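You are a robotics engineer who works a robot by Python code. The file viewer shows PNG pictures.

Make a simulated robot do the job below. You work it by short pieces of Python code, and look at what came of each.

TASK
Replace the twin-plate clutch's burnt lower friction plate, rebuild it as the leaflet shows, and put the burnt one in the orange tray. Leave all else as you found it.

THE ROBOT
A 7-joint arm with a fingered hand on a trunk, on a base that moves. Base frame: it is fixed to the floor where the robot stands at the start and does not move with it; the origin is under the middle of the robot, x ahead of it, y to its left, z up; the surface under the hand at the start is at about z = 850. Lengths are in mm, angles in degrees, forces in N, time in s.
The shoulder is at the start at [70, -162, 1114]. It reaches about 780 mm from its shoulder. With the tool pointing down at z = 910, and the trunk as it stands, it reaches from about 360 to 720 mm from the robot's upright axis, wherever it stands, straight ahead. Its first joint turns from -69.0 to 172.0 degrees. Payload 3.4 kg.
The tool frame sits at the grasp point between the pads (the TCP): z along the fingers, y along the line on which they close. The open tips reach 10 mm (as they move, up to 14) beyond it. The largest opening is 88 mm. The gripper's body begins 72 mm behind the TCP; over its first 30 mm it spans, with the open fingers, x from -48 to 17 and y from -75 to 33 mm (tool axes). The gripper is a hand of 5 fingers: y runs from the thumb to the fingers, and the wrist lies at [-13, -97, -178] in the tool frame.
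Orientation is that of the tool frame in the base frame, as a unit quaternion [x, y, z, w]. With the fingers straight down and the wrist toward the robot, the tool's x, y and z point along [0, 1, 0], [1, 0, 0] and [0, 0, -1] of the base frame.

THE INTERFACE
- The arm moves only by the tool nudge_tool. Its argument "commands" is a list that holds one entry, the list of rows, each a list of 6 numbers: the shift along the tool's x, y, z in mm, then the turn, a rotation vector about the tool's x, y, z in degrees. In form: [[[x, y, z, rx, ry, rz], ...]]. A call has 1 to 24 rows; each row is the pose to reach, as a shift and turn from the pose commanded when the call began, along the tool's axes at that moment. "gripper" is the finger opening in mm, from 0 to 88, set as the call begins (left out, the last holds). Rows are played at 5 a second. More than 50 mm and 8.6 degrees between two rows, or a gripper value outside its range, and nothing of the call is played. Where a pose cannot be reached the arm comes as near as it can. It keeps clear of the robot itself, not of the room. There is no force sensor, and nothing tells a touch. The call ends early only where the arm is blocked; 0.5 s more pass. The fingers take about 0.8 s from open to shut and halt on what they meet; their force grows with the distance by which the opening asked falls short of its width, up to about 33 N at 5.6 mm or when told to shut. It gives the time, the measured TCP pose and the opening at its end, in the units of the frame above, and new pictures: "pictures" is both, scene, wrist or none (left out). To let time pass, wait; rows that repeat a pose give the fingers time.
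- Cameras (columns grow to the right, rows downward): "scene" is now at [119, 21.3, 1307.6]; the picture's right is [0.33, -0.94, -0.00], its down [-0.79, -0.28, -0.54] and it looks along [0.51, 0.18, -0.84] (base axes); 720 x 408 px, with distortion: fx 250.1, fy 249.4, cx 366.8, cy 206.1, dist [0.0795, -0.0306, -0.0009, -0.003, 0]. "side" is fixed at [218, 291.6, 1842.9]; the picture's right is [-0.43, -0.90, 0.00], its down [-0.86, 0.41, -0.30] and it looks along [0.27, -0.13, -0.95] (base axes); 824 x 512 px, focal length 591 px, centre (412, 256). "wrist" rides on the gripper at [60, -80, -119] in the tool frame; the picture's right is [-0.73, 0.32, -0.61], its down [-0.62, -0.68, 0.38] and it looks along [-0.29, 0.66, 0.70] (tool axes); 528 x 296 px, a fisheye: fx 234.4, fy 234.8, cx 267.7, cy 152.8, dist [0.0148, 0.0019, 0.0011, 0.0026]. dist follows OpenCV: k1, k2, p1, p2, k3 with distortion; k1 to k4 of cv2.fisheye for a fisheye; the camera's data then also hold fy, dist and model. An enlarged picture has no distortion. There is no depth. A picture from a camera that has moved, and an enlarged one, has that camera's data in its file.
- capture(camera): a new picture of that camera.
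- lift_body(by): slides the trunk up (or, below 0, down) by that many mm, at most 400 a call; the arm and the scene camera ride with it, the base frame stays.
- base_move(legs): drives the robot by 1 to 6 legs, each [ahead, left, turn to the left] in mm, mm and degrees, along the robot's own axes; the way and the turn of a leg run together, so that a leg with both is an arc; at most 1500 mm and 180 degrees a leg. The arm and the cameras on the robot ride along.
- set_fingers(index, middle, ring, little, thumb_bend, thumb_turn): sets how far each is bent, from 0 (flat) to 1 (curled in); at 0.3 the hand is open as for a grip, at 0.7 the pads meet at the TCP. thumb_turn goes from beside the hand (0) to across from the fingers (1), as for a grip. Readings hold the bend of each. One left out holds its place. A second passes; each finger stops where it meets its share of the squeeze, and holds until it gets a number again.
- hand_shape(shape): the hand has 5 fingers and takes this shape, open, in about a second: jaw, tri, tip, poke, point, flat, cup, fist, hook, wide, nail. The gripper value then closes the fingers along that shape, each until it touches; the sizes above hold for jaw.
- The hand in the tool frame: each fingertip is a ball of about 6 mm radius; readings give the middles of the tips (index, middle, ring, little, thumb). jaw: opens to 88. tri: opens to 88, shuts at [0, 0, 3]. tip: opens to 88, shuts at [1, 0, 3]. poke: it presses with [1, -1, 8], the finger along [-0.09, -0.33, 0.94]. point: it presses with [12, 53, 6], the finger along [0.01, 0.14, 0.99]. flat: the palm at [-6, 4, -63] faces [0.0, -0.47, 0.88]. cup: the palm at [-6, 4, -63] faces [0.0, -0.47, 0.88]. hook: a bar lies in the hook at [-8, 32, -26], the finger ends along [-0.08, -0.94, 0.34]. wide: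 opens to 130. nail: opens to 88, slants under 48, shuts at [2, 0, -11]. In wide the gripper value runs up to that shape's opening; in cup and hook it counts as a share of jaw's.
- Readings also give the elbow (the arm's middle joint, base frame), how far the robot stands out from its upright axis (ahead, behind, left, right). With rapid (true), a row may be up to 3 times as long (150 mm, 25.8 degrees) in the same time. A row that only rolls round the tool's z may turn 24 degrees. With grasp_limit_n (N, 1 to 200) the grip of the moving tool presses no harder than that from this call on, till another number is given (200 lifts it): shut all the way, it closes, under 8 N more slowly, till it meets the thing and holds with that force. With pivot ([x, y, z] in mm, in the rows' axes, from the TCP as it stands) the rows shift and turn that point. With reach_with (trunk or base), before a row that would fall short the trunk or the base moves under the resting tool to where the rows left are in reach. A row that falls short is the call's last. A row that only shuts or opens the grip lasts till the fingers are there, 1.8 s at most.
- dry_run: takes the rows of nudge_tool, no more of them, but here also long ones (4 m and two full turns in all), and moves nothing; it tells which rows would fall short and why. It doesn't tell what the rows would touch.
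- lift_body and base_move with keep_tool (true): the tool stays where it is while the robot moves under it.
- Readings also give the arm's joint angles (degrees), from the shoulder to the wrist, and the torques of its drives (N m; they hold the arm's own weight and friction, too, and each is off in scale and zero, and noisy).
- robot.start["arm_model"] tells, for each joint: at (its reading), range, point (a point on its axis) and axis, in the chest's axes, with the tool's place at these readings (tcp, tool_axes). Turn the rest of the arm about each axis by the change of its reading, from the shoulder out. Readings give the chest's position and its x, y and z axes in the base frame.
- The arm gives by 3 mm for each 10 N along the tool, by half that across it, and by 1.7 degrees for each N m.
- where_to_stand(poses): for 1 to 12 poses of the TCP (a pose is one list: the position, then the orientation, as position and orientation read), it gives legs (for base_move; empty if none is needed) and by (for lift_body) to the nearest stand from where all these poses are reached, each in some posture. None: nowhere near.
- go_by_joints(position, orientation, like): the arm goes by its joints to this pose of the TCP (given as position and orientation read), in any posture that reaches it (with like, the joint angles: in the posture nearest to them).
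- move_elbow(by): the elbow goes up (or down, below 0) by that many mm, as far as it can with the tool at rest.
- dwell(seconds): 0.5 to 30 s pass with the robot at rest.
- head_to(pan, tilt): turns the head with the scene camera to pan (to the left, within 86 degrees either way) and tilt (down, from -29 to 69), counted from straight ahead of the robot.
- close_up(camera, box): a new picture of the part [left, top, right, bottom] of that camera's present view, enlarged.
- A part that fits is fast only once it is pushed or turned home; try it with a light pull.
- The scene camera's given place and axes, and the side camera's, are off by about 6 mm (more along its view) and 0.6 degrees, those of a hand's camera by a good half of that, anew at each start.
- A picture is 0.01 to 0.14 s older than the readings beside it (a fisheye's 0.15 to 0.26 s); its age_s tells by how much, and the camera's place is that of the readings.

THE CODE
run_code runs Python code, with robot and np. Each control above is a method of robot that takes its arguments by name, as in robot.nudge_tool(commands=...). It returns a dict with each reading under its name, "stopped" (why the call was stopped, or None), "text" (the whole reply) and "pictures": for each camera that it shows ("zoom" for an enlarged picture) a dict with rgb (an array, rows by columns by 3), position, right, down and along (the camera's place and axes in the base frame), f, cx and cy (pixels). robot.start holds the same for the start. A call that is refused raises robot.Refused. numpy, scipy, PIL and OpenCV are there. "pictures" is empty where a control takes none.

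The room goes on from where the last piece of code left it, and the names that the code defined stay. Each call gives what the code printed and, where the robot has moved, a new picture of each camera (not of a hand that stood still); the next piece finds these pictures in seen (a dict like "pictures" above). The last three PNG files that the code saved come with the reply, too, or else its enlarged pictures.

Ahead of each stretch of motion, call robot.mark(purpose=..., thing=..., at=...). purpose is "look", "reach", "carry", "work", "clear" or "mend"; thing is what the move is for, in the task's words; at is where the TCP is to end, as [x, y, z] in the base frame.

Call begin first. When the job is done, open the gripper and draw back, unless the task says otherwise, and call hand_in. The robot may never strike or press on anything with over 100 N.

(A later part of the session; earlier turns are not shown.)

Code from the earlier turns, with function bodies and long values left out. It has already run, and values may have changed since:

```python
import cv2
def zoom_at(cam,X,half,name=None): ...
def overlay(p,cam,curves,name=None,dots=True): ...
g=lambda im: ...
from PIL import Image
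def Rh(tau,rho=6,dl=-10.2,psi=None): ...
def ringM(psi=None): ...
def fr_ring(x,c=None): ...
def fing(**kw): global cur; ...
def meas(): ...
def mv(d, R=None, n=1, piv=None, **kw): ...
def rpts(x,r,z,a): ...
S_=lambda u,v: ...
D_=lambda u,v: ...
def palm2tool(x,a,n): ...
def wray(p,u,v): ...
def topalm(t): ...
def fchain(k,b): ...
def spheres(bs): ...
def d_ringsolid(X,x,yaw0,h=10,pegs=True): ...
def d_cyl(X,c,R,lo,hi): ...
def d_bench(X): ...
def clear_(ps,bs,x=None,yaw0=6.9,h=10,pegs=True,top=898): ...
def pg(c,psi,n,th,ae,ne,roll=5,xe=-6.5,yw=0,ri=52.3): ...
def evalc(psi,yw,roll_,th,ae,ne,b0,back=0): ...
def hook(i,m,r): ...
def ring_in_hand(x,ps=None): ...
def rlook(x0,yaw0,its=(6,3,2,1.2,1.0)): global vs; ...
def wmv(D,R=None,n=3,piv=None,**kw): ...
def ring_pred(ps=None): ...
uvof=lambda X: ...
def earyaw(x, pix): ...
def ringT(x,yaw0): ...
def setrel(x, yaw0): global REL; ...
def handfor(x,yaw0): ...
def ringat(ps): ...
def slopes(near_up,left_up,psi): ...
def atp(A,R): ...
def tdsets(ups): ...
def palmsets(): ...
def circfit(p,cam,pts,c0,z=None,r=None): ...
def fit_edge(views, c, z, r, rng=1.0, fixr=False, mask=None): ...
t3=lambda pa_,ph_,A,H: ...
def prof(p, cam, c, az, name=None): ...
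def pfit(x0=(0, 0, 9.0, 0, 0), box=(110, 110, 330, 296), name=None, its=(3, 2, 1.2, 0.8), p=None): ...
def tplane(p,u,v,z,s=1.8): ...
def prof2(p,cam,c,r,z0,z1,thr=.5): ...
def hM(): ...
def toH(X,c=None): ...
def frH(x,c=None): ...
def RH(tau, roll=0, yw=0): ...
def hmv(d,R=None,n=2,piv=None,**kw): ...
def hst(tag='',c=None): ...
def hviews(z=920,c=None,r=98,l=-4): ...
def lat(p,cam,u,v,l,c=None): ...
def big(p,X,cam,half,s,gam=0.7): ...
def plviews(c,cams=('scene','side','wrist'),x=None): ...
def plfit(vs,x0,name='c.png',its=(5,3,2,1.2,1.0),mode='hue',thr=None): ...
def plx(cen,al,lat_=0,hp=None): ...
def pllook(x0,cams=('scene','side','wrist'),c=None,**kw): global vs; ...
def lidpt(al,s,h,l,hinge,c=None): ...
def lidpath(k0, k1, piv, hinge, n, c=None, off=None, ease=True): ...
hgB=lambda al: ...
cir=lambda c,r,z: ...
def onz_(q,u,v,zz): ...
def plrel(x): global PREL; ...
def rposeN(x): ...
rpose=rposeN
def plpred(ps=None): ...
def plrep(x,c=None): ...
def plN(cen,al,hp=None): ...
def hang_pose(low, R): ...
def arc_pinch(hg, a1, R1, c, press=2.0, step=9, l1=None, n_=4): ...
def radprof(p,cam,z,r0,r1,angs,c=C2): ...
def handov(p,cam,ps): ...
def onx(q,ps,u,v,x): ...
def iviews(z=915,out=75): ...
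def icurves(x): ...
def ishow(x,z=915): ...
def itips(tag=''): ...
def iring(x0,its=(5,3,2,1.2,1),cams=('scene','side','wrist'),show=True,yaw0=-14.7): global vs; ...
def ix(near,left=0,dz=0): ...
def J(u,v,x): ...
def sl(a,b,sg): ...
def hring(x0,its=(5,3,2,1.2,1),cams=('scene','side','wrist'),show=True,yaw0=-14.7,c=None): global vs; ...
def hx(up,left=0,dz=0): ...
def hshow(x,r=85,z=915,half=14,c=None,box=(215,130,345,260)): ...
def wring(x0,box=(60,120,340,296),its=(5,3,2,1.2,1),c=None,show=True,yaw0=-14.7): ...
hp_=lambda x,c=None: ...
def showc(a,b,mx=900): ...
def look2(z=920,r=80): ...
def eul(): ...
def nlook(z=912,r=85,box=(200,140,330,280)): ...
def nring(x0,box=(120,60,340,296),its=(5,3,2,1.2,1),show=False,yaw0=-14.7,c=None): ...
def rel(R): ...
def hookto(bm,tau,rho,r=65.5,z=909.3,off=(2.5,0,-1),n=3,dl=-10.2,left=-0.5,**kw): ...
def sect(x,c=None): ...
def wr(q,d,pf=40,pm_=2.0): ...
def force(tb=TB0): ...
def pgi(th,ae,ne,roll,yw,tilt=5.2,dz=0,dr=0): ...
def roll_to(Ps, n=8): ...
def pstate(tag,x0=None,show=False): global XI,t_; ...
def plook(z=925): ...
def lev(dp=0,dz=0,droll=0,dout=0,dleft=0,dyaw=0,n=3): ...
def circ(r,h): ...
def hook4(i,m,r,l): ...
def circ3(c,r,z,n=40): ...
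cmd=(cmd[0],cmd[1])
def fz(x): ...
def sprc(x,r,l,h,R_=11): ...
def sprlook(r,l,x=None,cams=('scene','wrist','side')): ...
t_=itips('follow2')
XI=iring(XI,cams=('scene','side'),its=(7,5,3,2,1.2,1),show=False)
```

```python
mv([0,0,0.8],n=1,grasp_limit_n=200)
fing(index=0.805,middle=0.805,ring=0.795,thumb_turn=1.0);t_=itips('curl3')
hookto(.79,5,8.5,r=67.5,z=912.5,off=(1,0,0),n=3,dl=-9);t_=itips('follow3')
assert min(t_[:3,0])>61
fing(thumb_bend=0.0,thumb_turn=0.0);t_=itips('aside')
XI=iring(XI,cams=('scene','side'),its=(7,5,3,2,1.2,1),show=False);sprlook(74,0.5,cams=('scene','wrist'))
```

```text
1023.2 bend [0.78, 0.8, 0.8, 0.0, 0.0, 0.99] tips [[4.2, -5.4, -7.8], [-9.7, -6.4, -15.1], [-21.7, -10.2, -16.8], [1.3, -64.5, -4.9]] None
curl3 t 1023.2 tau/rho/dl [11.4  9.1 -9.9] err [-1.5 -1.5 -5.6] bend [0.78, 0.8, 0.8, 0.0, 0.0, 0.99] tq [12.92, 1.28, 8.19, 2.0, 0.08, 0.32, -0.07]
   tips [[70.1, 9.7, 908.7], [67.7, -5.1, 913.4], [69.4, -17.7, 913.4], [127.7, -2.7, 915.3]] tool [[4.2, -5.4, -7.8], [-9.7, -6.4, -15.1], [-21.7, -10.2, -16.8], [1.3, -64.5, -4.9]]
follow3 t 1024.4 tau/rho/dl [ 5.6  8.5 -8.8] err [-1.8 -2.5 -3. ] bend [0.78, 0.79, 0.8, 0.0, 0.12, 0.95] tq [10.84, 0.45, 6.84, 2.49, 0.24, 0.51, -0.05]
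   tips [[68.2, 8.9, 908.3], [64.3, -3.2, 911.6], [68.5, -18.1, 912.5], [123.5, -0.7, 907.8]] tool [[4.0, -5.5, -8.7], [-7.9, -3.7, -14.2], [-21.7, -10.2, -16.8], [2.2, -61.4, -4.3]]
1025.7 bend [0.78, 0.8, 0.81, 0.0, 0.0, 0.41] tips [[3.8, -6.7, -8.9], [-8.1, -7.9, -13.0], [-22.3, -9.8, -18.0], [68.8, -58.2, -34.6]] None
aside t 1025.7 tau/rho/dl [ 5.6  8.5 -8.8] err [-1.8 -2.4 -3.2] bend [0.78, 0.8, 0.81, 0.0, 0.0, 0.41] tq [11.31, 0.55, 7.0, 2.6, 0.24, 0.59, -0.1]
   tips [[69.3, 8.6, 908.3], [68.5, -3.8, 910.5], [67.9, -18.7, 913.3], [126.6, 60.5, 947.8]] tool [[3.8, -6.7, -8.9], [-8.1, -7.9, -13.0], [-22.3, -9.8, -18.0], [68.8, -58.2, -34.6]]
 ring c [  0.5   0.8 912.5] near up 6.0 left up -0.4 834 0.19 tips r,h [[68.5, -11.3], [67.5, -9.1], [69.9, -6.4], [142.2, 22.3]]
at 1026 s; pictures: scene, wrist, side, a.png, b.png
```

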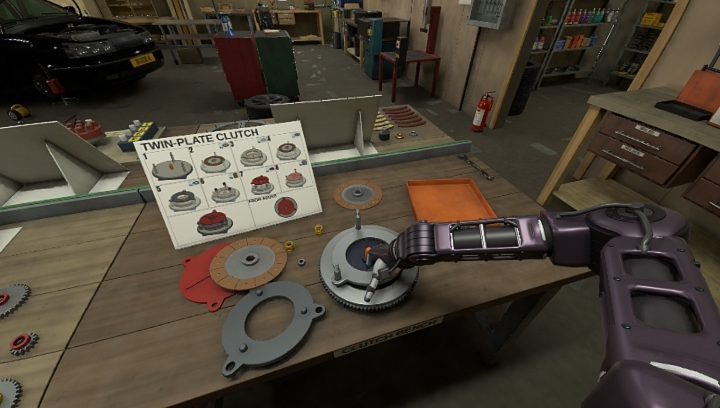

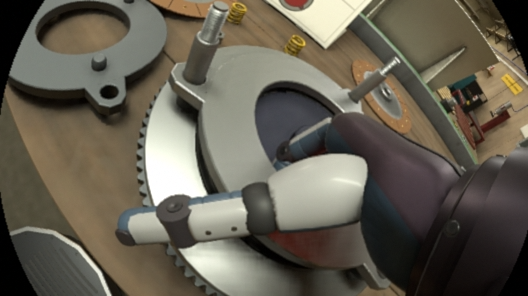

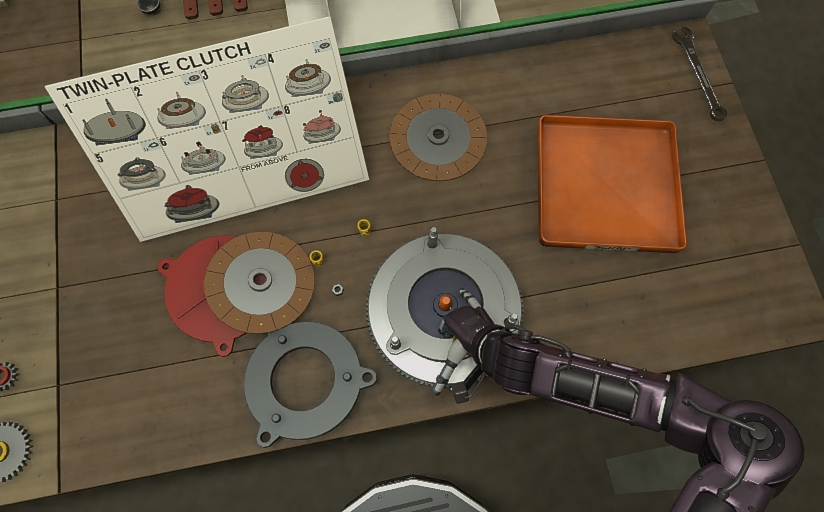

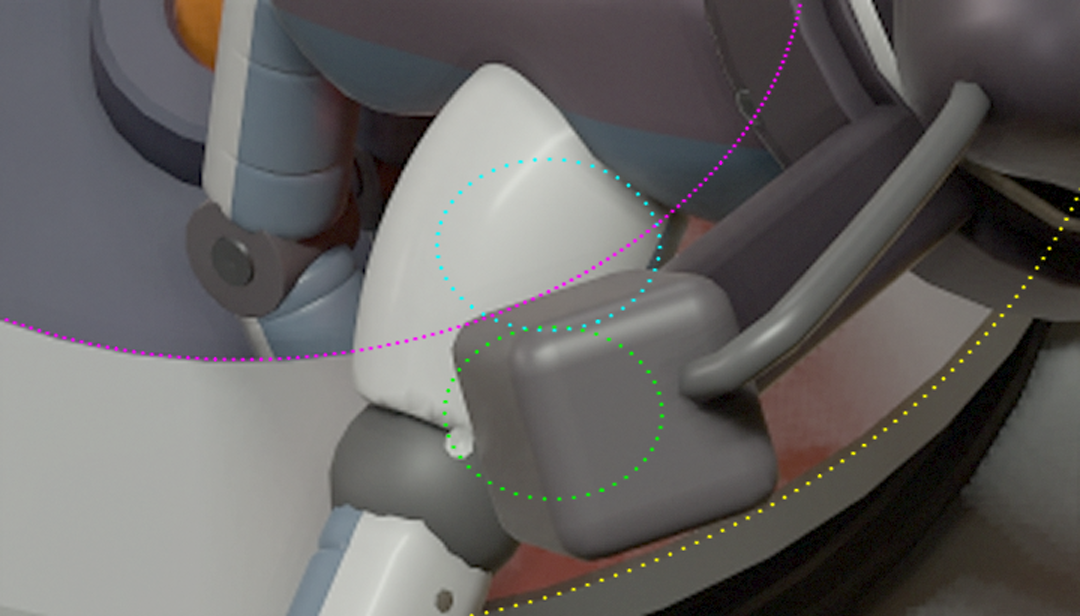

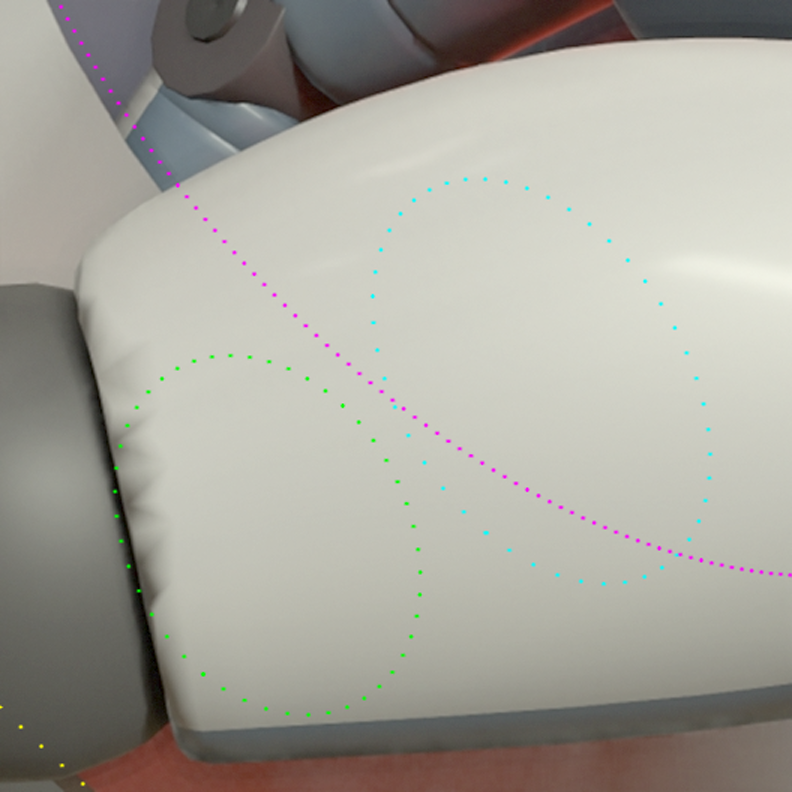

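```python
mv([-1,-1.5,-2.5],Rh(2,6.0,-7),n=3,piv=[-8,-5,-16])
fing(index=0.83,middle=0.83,ring=0.815,thumb_bend=0.0,thumb_turn=0.0)
pstate('N')
def sprpalm(r=74,l=0.5,h=33):
    pm,Rm=meas();S_=np.array([topalm(v) for v in (sprc(XI,r,l,h)-pm)@Rm]);print('  spring top: centre',S_.mean(0).round(1),'deepest',S_[S_[:,2].argmin()])
sprpalm();sprlook(74,0.5,cams=('scene','wrist'))
```

```text
1028.1 bend [0.82, 0.83, 0.8, 0.0, 0.0, 0.04] tips [[3.7, -10.6, -16.6], [-8.1, -9.4, -20.4], [-21.1, -8.6, -18.5], [89.9, -39.2, -75.8]] None
N t 1028.1 err [-1.  -1.2 -4.1] rot err [ 0.3  0.4 -0.3] bend [0.82, 0.83, 0.8, 0.0, 0.0, 0.04] q [78.7, 59.3, -105.4, 117.3, 40.3, -47.2, 69.1] tq [12.64, 2.44, 7.33, 1.87, -0.15, 0.36, -0.09]
  tips palm [[3.7, 9.0, 47.8], [-8.1, 8.2, 43.9], [-21.1, 9.9, 45.2]]
 ring c [  0.5   0.8 912.5] near up 5.9 left up -0.1 841 0.21 tips r,h [[71.4, -7.9], [68.9, -5.1], [68.7, -8.2], [140.1, 56.9]]
  theta -23.9 roll 5.4 nearest corner [-61.1  -8.9  32. ] edge [[4.1, 16.4, 35.9], [-8.0, 14.3, 35.6], [-19.9, 14.5, 34.3]] centre [-10.4  69.1  11.1]
  spring top: centre [  2.3 -11.2  11.7] deepest [ 0.2 -1.2  7. ]
at 1028 s; pictures: scene, wrist, side, a.png, b.png
```

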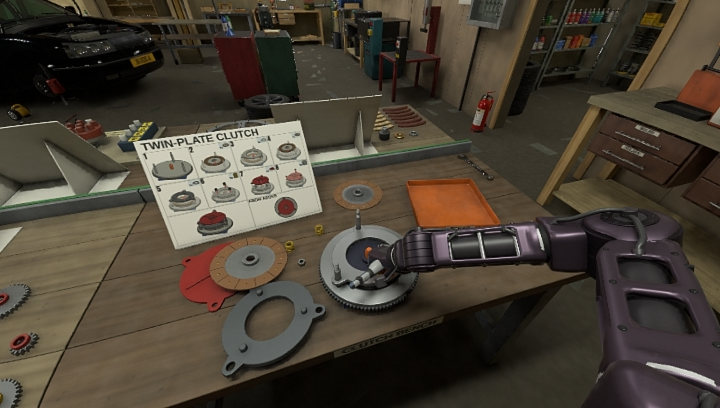

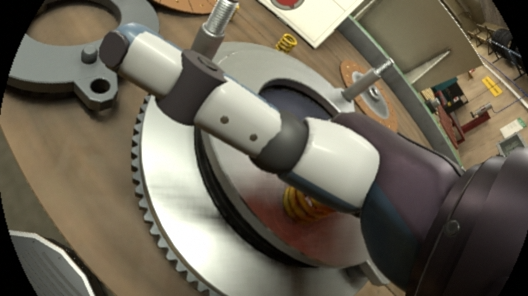

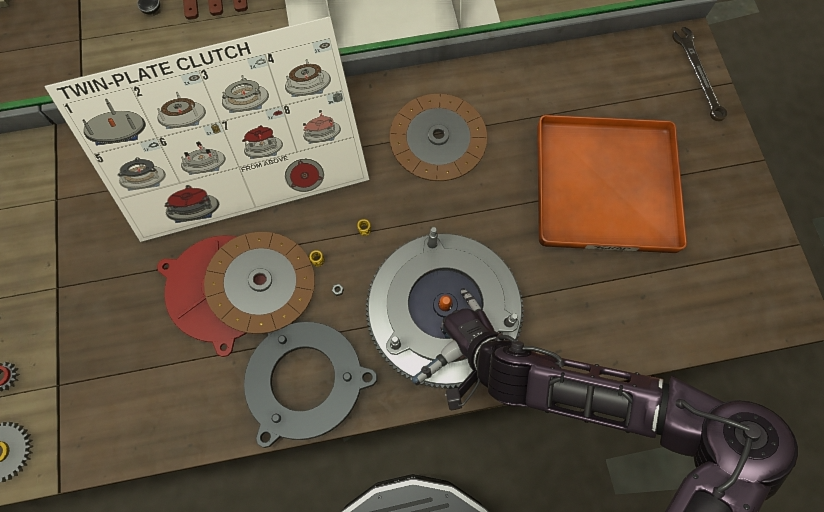

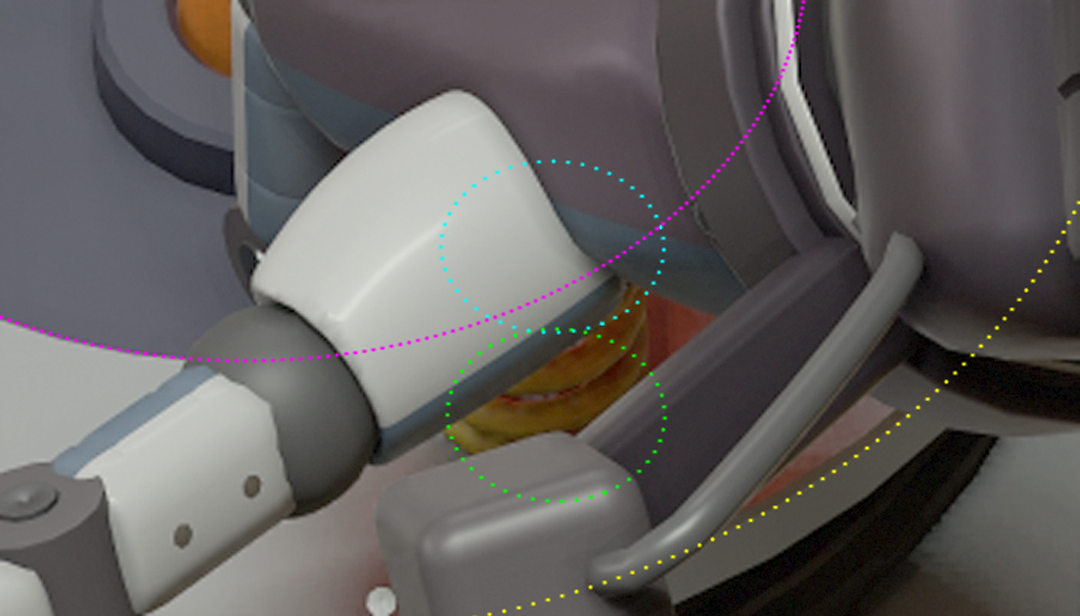

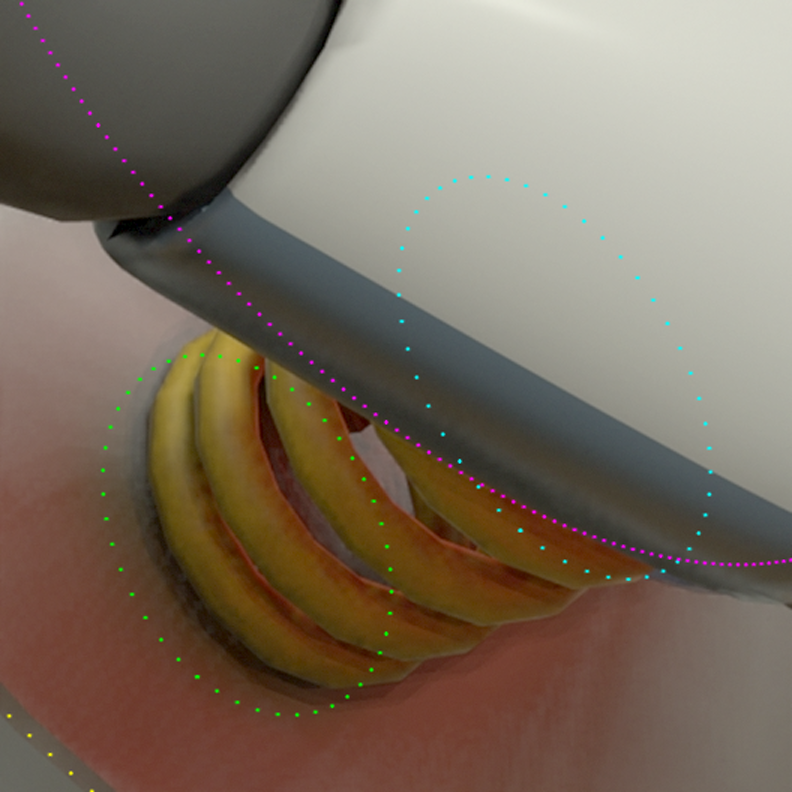

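```python
PB=pgi(-5,11.5,34.5,2.5,3,dr=0.0,tilt=5.4)
robot.mark(purpose='reach',thing='intermediate ring',at=PB[0].round(0).tolist())
roll_to([PB],n=6)
hook(.895,.89,.88)
pstate('O');sprpalm(71,0.5);sprlook(71,0.5,cams=('scene','wrist'))
```

```text
1031.2 bend [0.89, 0.88, 0.87, 0.0, 0.0, 0.04] tips [[1.8, -12.5, -30.0], [-7.9, -9.9, -28.3], [-20.9, -15.6, -29.4], [89.9, -39.2, -75.8]] None
O t 1031.2 err [-0.8 -1.7 -2.8] rot err [-0.  -0.3  0.1] bend [0.89, 0.88, 0.87, 0.0, 0.0, 0.04] q [62.6, 60.1, -98.0, 122.3, 0.4, -53.7, 91.2] tq [13.13, 2.3, 9.61, 2.84, -1.72, 0.02, 0.11]
  tips palm [[1.8, 1.0, 36.9], [-7.9, 4.1, 37.2], [-20.9, -1.5, 38.9]]
 ring c [  0.5   0.8 912.7] near up 6.0 left up 0.2 810 0.19 tips r,h [[69.8, -5.2], [66.1, -6.1], [72.8, -7.9], [148.1, 29.3]]
  theta -4.1 roll 2.3 nearest corner [-64.2  -7.2  21.9] edge [[3.9, 10.9, 31.1], [-8.0, 9.7, 30.7], [-20.0, 10.9, 30.1]] centre [-7.9 69.5 26.4]
  spring top: centre [-2.2 -3.7 -1.3] deepest [-6.4  6.7 -2.2]
at 1031 s; pictures: scene, wrist, side, a.png, b.png
```

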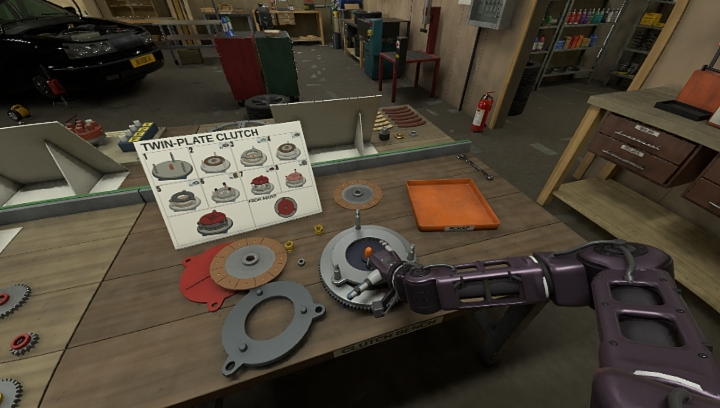

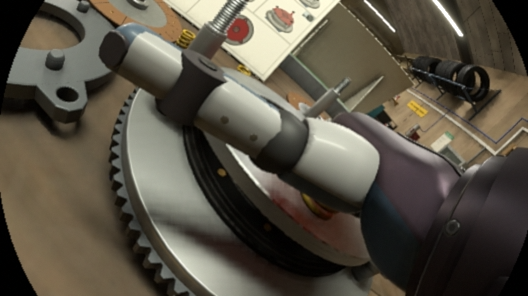

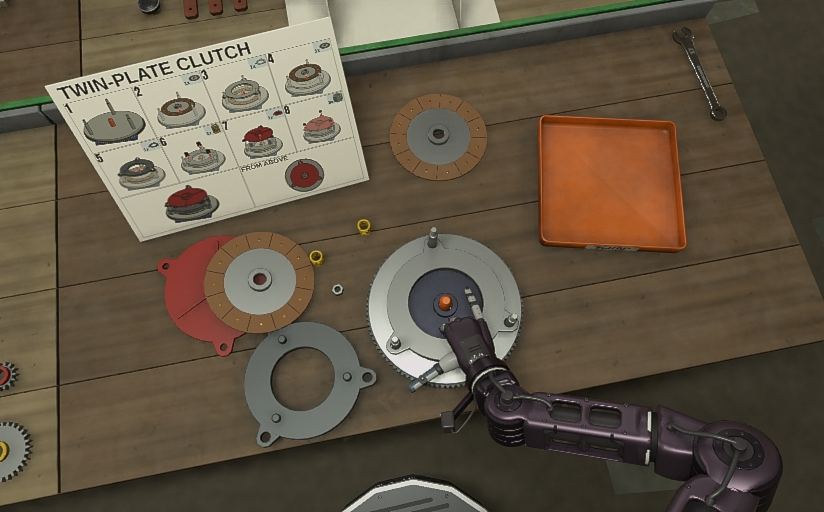

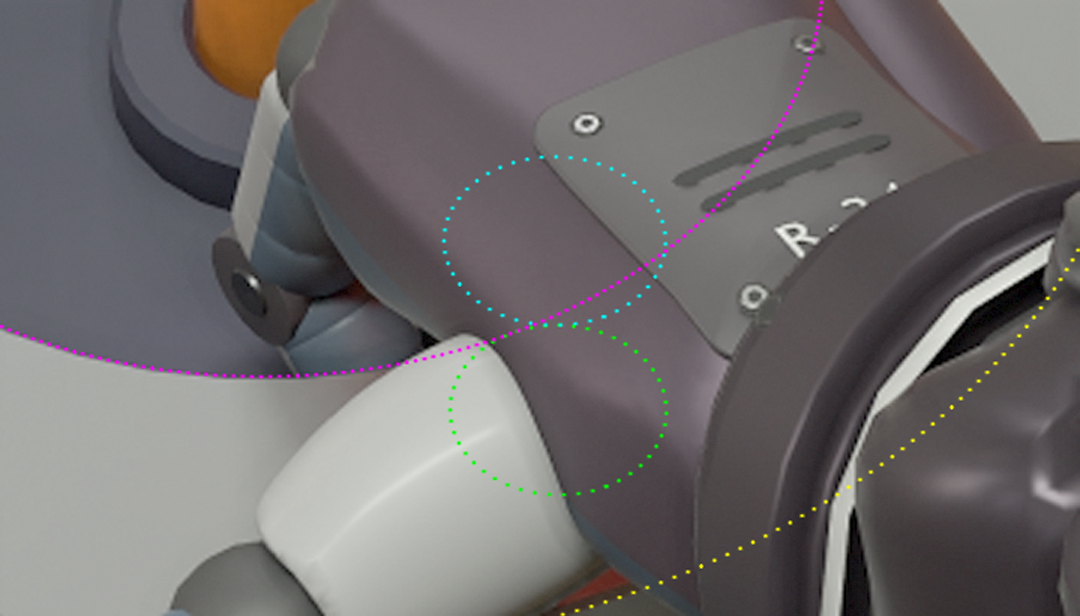

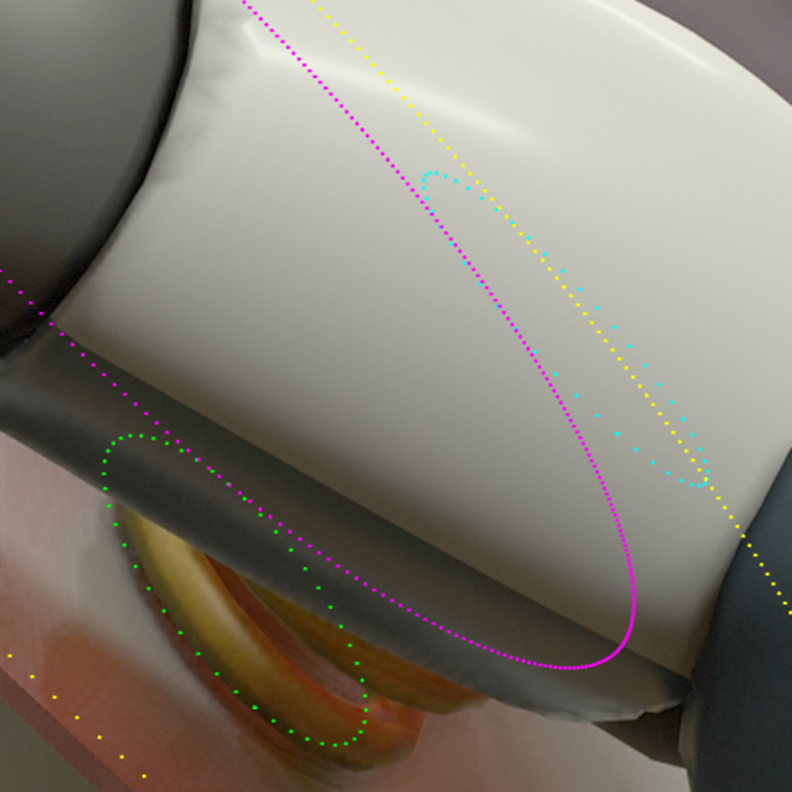

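```python
PV=palm2tool(-8,0,35)
lev(7,-4.5,droll=-1.5,dout=-2.0,dleft=1.5,n=3)
hook(.925,.925,.91)
roll_to([pgi(4,3.0,26.0,0.5,2,dr=0.0,tilt=5.4)],n=3)
pstate('P');sprpalm(71,-1);sprlook(71,-1,cams=('wrist',))
```

```text
1033.7 bend [0.91, 0.9, 0.9, 0.0, 0.0, 0.04] tips [[0.4, -14.1, -33.3], [-9.0, -12.2, -31.7], [-23.4, -15.9, -35.0], [89.9, -39.2, -75.8]] None
P t 1034.9 err [3.8 1.1 1.7] rot err [-0.6 -0.6 -0.1] bend [0.91, 0.9, 0.89, 0.0, 0.0, 0.04] q [56.9, 58.1, -97.7, 120.2, -16.8, -56.7, 99.7] tq [11.85, 2.21, 8.34, 1.11, -1.55, -0.5, -0.15]
  tips palm [[0.8, -0.7, 32.7], [-8.9, -0.8, 35.2], [-22.5, -2.9, 34.4]]
 ring c [  0.2   0.9 910.4] near up 4.6 left up -0.5 783 0.2 tips r,h [[68.2, -3.2], [67.4, -6.0], [70.7, -5.8], [149.8, 20.0]]
  theta 3.9 roll 1.7 nearest corner [-35.2 -23.8  19.2] edge [[4.1, 8.5, 30.2], [-8.1, 7.0, 29.7], [-20.1, 7.9, 29.5]] centre [-9.6 66.8 33.8]
  spring top: centre [-7.2 -2.  -3.9] deepest [-14.9  -9.7  -4.7]
at 1035 s; pictures: scene, wrist, side, b.png
```

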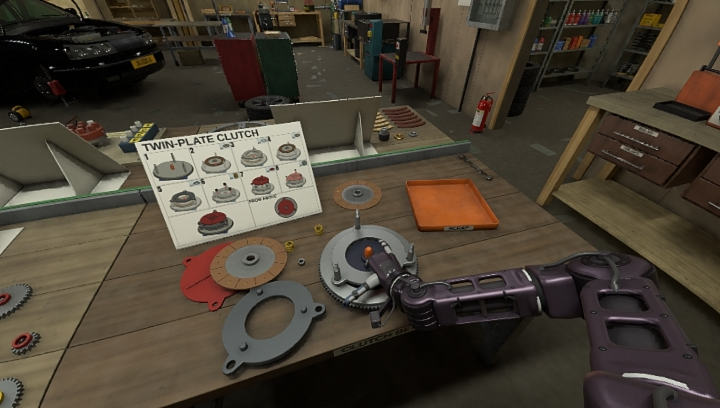

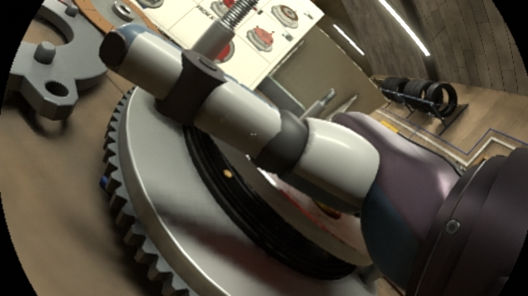

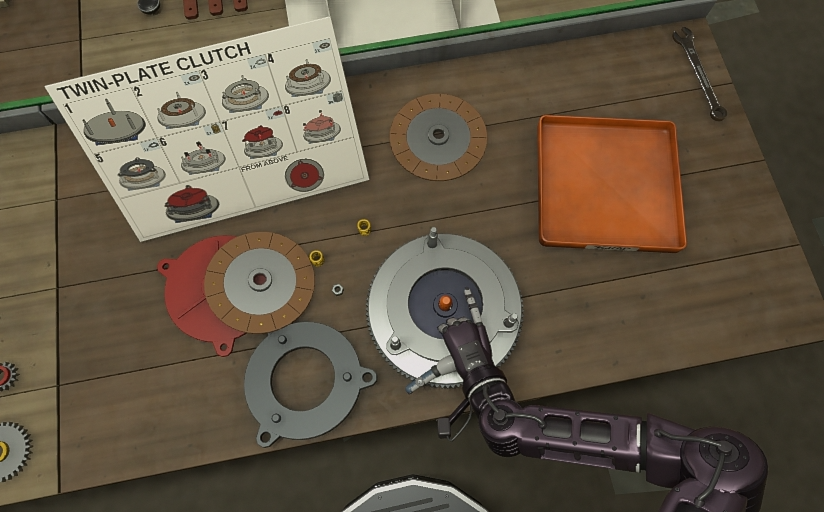

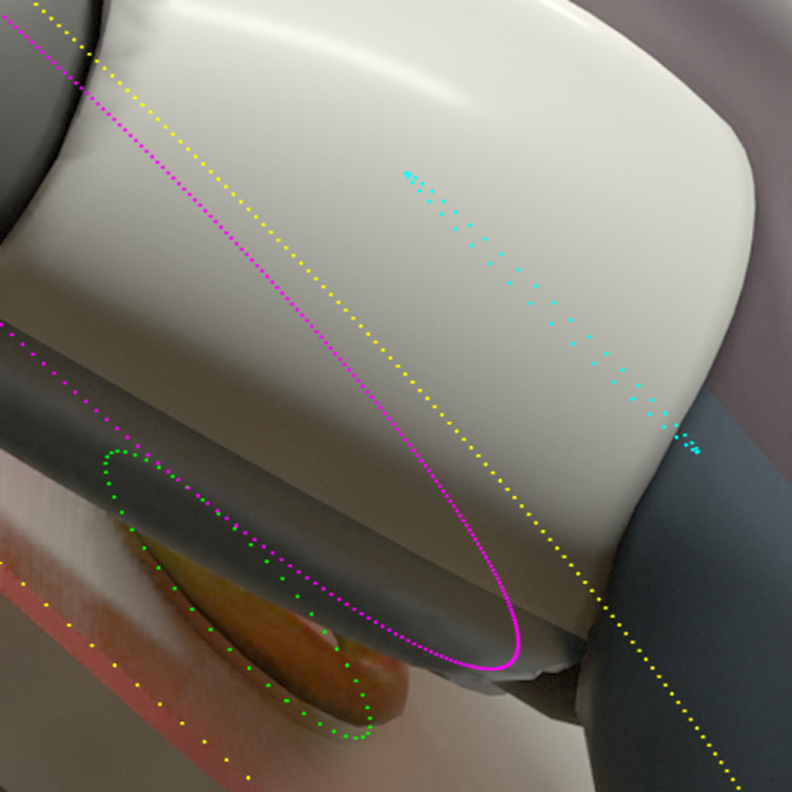

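```python
mv([3.5,-0.5,3.0],n=2)
hook(.915,.91,.895)
mv([13,0,1.0],n=6)
pstate('Q');sprpalm(78,-1);sprlook(78,-1,cams=('wrist',))
```

```text
1037.2 bend [0.91, 0.9, 0.89, 0.0, 0.0, 0.04] tips [[1.2, -13.2, -34.6], [-11.1, -13.3, -33.4], [-23.3, -16.0, -34.6], [89.9, -39.2, -75.8]] None
Q t 1038.9 err [-8.7 -2.6 -2. ] rot err [0.1 0.3 0.1] bend [0.91, 0.9, 0.89, 0.0, 0.0, 0.04] q [56.8, 59.8, -97.6, 122.6, -16.1, -57.5, 98.2] tq [4.83, 4.05, 2.29, 6.46, -0.02, 0.51, 0.08]
  tips palm [[6.2, -2.5, 33.8], [-5.2, -1.0, 34.6], [-18.1, -2.3, 34.1]]
 ring c [  0.7   0.7 911.3] near up 5.1 left up 0.0 792 0.16 tips r,h [[73.3, -5.4], [70.7, -6.3], [73.0, -6.0], [150.0, 17.3]]
  theta 3.4 roll 0.4 nearest corner [-10.5 -24.3  19.2] edge [[4.1, 10.9, 29.1], [-7.9, 10.1, 28.9], [-19.9, 11.6, 29.0]] centre [-6.2 69.9 32.6]
  spring top: centre [-4.1 -6.2 -5.1] deepest [ -3.7 -16.9  -5.7]
at 1039 s; pictures: scene, wrist, side, b.png
```

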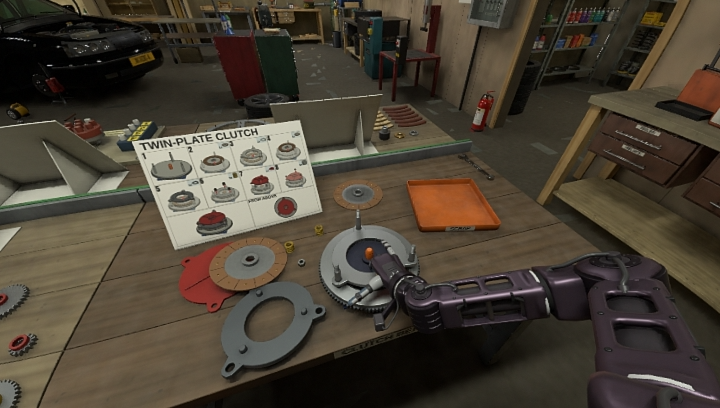

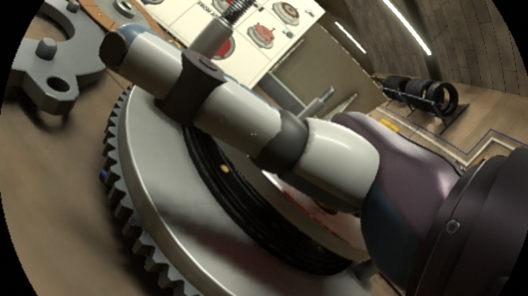

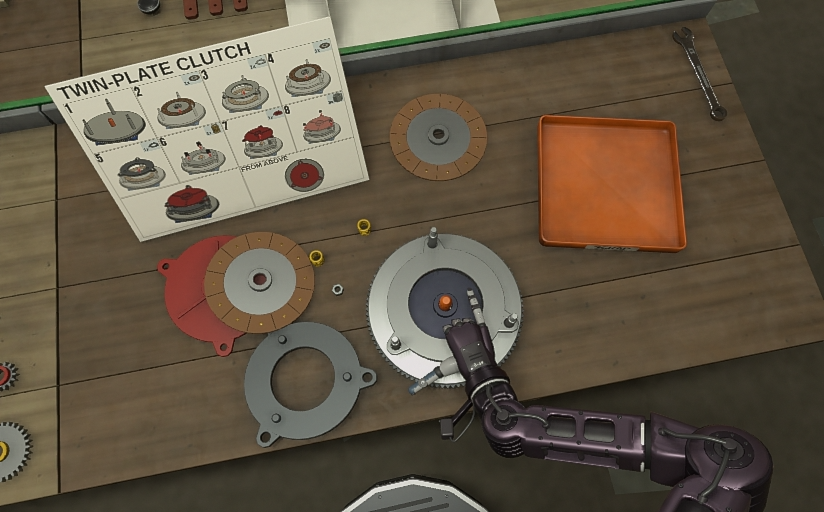

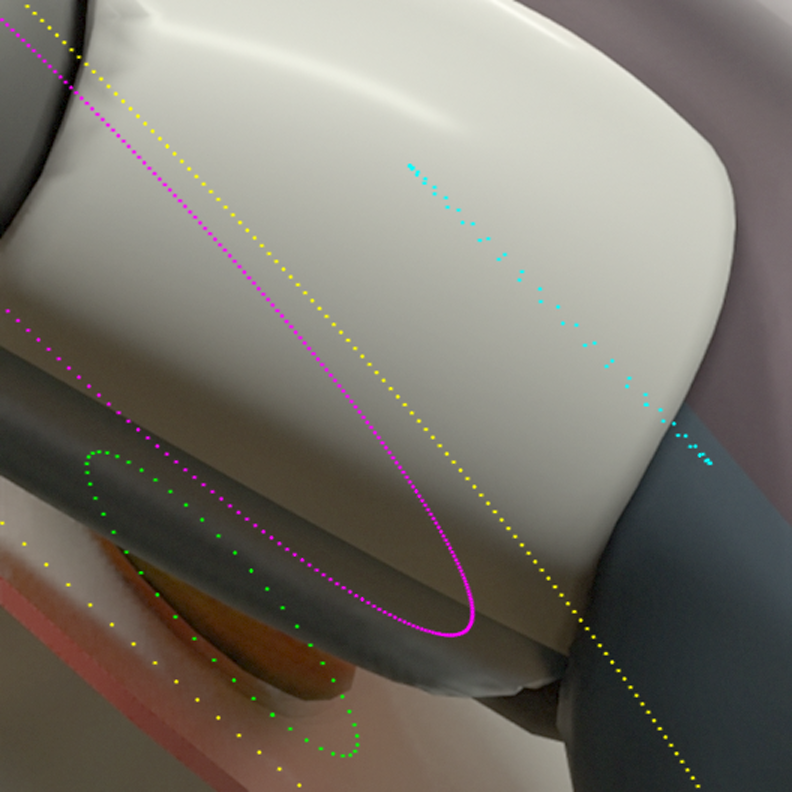

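```python
robot.mark(purpose='carry',thing='intermediate ring',at=(cmd[0]+[8,0,75]).round(0).tolist())
mv([-8.5,-1.5,-0.5],n=3)
hook(.96,.96,.95)
pstate('R0')
PV=palm2tool(-8,8,29)
lev(6,0.5,n=3)
pstate('R');sprpalm(74,0);sprlook(74,0,cams=('wrist',))
```

```text
1041.3 bend [0.91, 0.91, 0.9, 0.0, 0.0, 0.04] tips [[0.8, -14.4, -33.9], [-11.1, -13.9, -34.1], [-22.7, -16.9, -35.6], [89.9, -39.2, -75.8]] None
R0 t 1041.3 err [-2.6  2.7 -0.9] rot err [-0.6 -0.4  0.1] bend [0.91, 0.91, 0.9, 0.0, 0.0, 0.04] q [56.4, 59.2, -97.1, 121.6, -16.8, -56.8, 99.2] tq [9.57, 7.19, 5.75, 1.29, -0.71, -1.52, -0.39]
  tips palm [[0.8, -2.5, 34.3], [-11.1, -2.2, 33.9], [-22.7, -5.5, 34.0]]
 ring c [  0.6   0.5 911.5] near up 5.2 left up -0.4 789 0.18 tips r,h [[70.9, -5.9], [69.8, -5.8], [74.2, -6.4], [150.8, 18.5]]
  theta 4.3 roll 1.5 nearest corner [-32.8 -23.4  18.3] edge [[4.1, 9.6, 29.4], [-8.1, 8.1, 29.0], [-20.1, 8.9, 28.7]] centre [-9.8 67.9 33.4]
R t 1042.2 err [-3.8  2.4 -1.5] rot err [-0.2  0.2  0.5] bend [0.92, 0.92, 0.91, 0.0, 0.0, 0.04] q [52.9, 58.9, -96.0, 120.5, -26.2, -57.4, 103.0] tq [8.7, 7.77, 5.91, 1.33, -1.04, -1.81, -0.19]
  tips palm [[1.7, -3.0, 33.3], [-11.0, -4.2, 33.4], [-22.7, -7.0, 32.4]]
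 ring c [  0.6   0.3 911.3] near up 4.8 left up -1.7 791 0.16 tips r,h [[69.6, -4.6], [69.8, -5.4], [73.7, -5.3], [150.7, 16.0]]
  theta 9.2 roll 2.1 nearest corner [-23.8 -25.9  16.2] edge [[4.1, 7.9, 30.5], [-8.0, 6.3, 29.8], [-20.0, 7.2, 29.5]] centre [-10.2  65.5  39.3]
  spring top: centre [-5.7 -2.4 -5. ] deepest [ -9.5 -12.3  -6.8]
at 1042 s; pictures: scene, wrist, side, b.png
```

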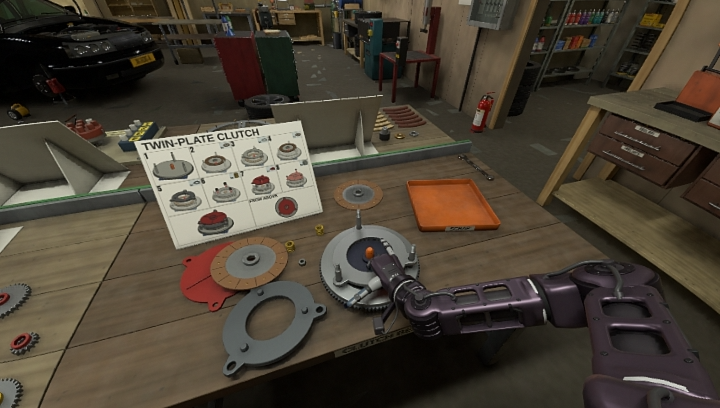

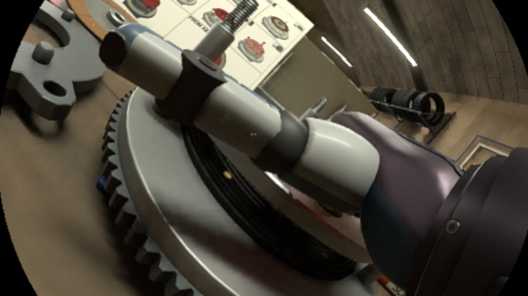

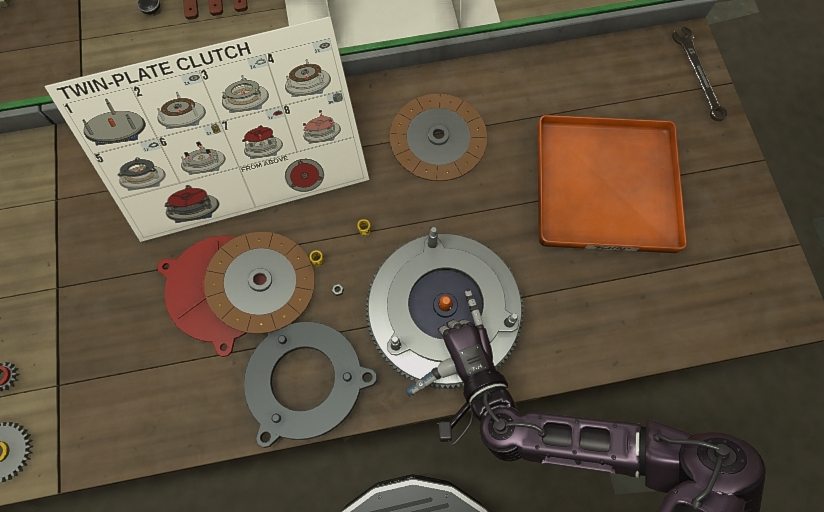

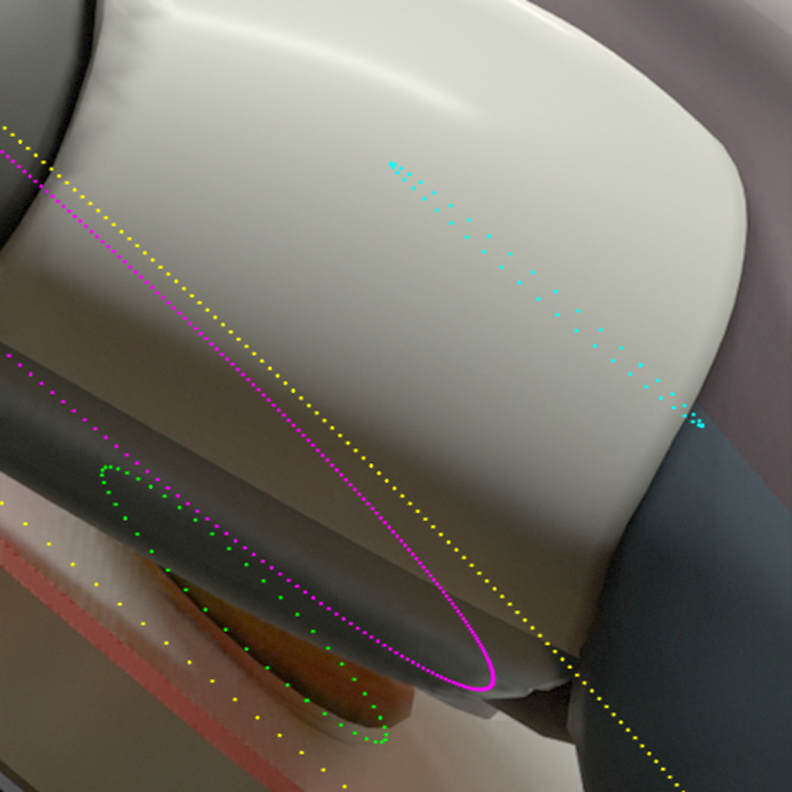

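```python
lev(9,0.5,dout=-3.3,dleft=2.2,droll=0.5,n=4)
pstate('S');sprpalm(74,0);sprlook(74,0,cams=('wrist',))
```

```text
S t 1043.3 err [-1.4  1.1 -3.5] rot err [-0.2  1.1  0.3] bend [0.93, 0.92, 0.92, 0.0, 0.0, 0.04] q [47.8, 57.5, -94.4, 117.5, -40.0, -59.3, 110.1] tq [11.41, 5.64, 8.5, 2.77, -2.33, -1.69, -0.08]
  tips palm [[-0.1, -4.6, 33.6], [-10.4, -4.5, 33.4], [-23.2, -8.2, 32.7]]
 ring c [  0.5   0.1 908.9] near up 4.4 left up -1.4 753 0.17 tips r,h [[69.0, -5.0], [68.1, -5.2], [72.8, -6.1], [151.5, 10.3]]
  theta 17.0 roll 2.1 nearest corner [-15.9 -26.3  13.1] edge [[4.1, 6.5, 31.9], [-8.1, 4.8, 30.9], [-20.1, 5.5, 30.7]] centre [-11.1  62.1  48.3]
  spring top: centre [-6.8  0.8 -4.8] deepest [-6.3 -9.5 -7.9]
at 1043 s; pictures: scene, wrist, side, b.png
```

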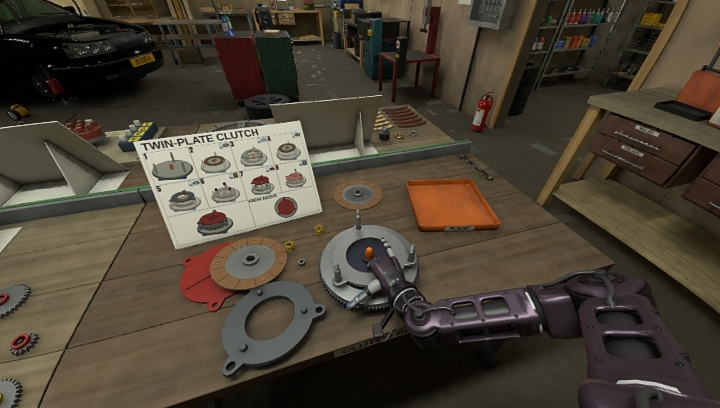

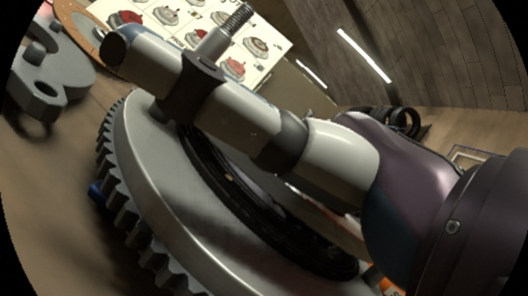

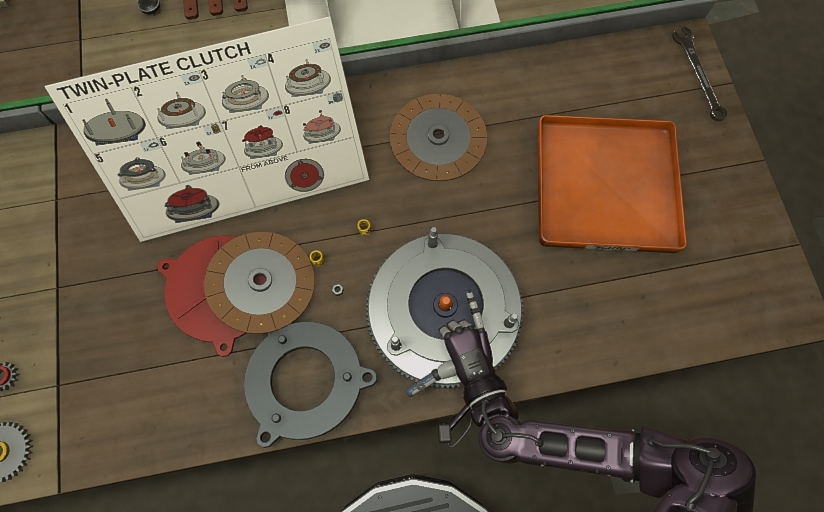

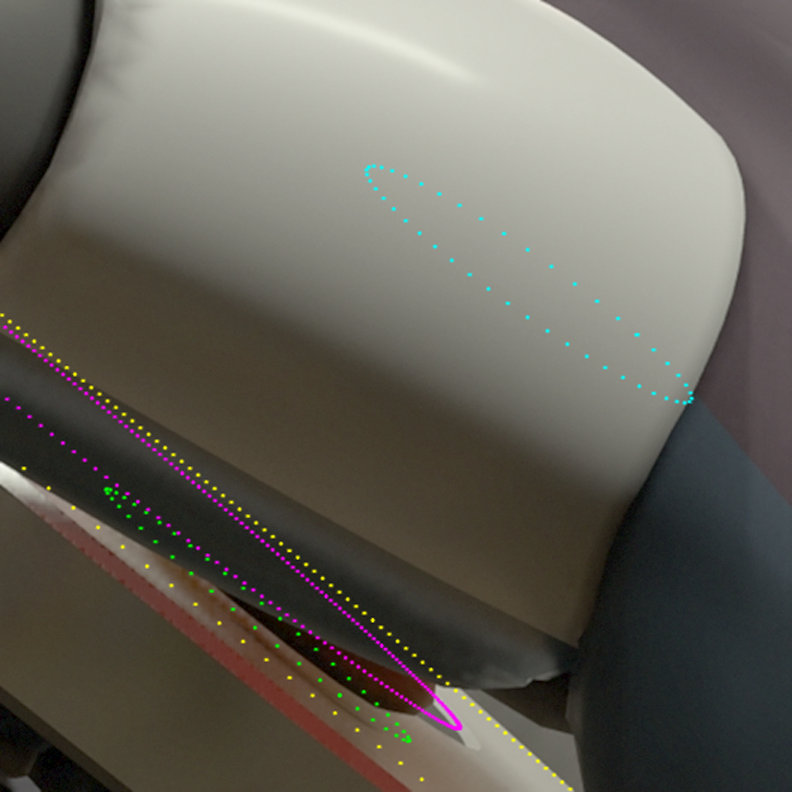

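```python
lev(2,5,dout=-1.0,dleft=0.8,droll=1.0,n=3)
pstate('T',x0=ix(4.0,-0.5,2),show=True)
```

```text
T t 1044.4 err [ 0.1  0.3 -5.9] rot err [-0.1  1.5  0.1] bend [0.93, 0.93, 0.92, 0.0, 0.0, 0.04] q [47.1, 57.5, -93.8, 117.3, -42.2, -59.8, 111.8] tq [13.49, 5.34, 9.61, 3.11, -2.52, -1.95, -0.11]
  tips palm [[0.3, -5.4, 32.6], [-11.8, -6.2, 34.5], [-23.0, -8.8, 31.9]]
 ring c [  0.5   0.3 911.3] near up 4.9 left up -0.3 787 0.16 tips r,h [[70.3, -4.8], [69.5, -7.3], [73.8, -6.1], [151.9, 7.7]]
  theta 19.1 roll 1.9 nearest corner [-14.  -25.3  12. ] edge [[4.1, 6.8, 31.8], [-8.1, 5.2, 30.8], [-20.1, 5.9, 30.7]] centre [-11.   61.9  50.3]
at 1044 s; pictures: scene, wrist, side, c.png
```

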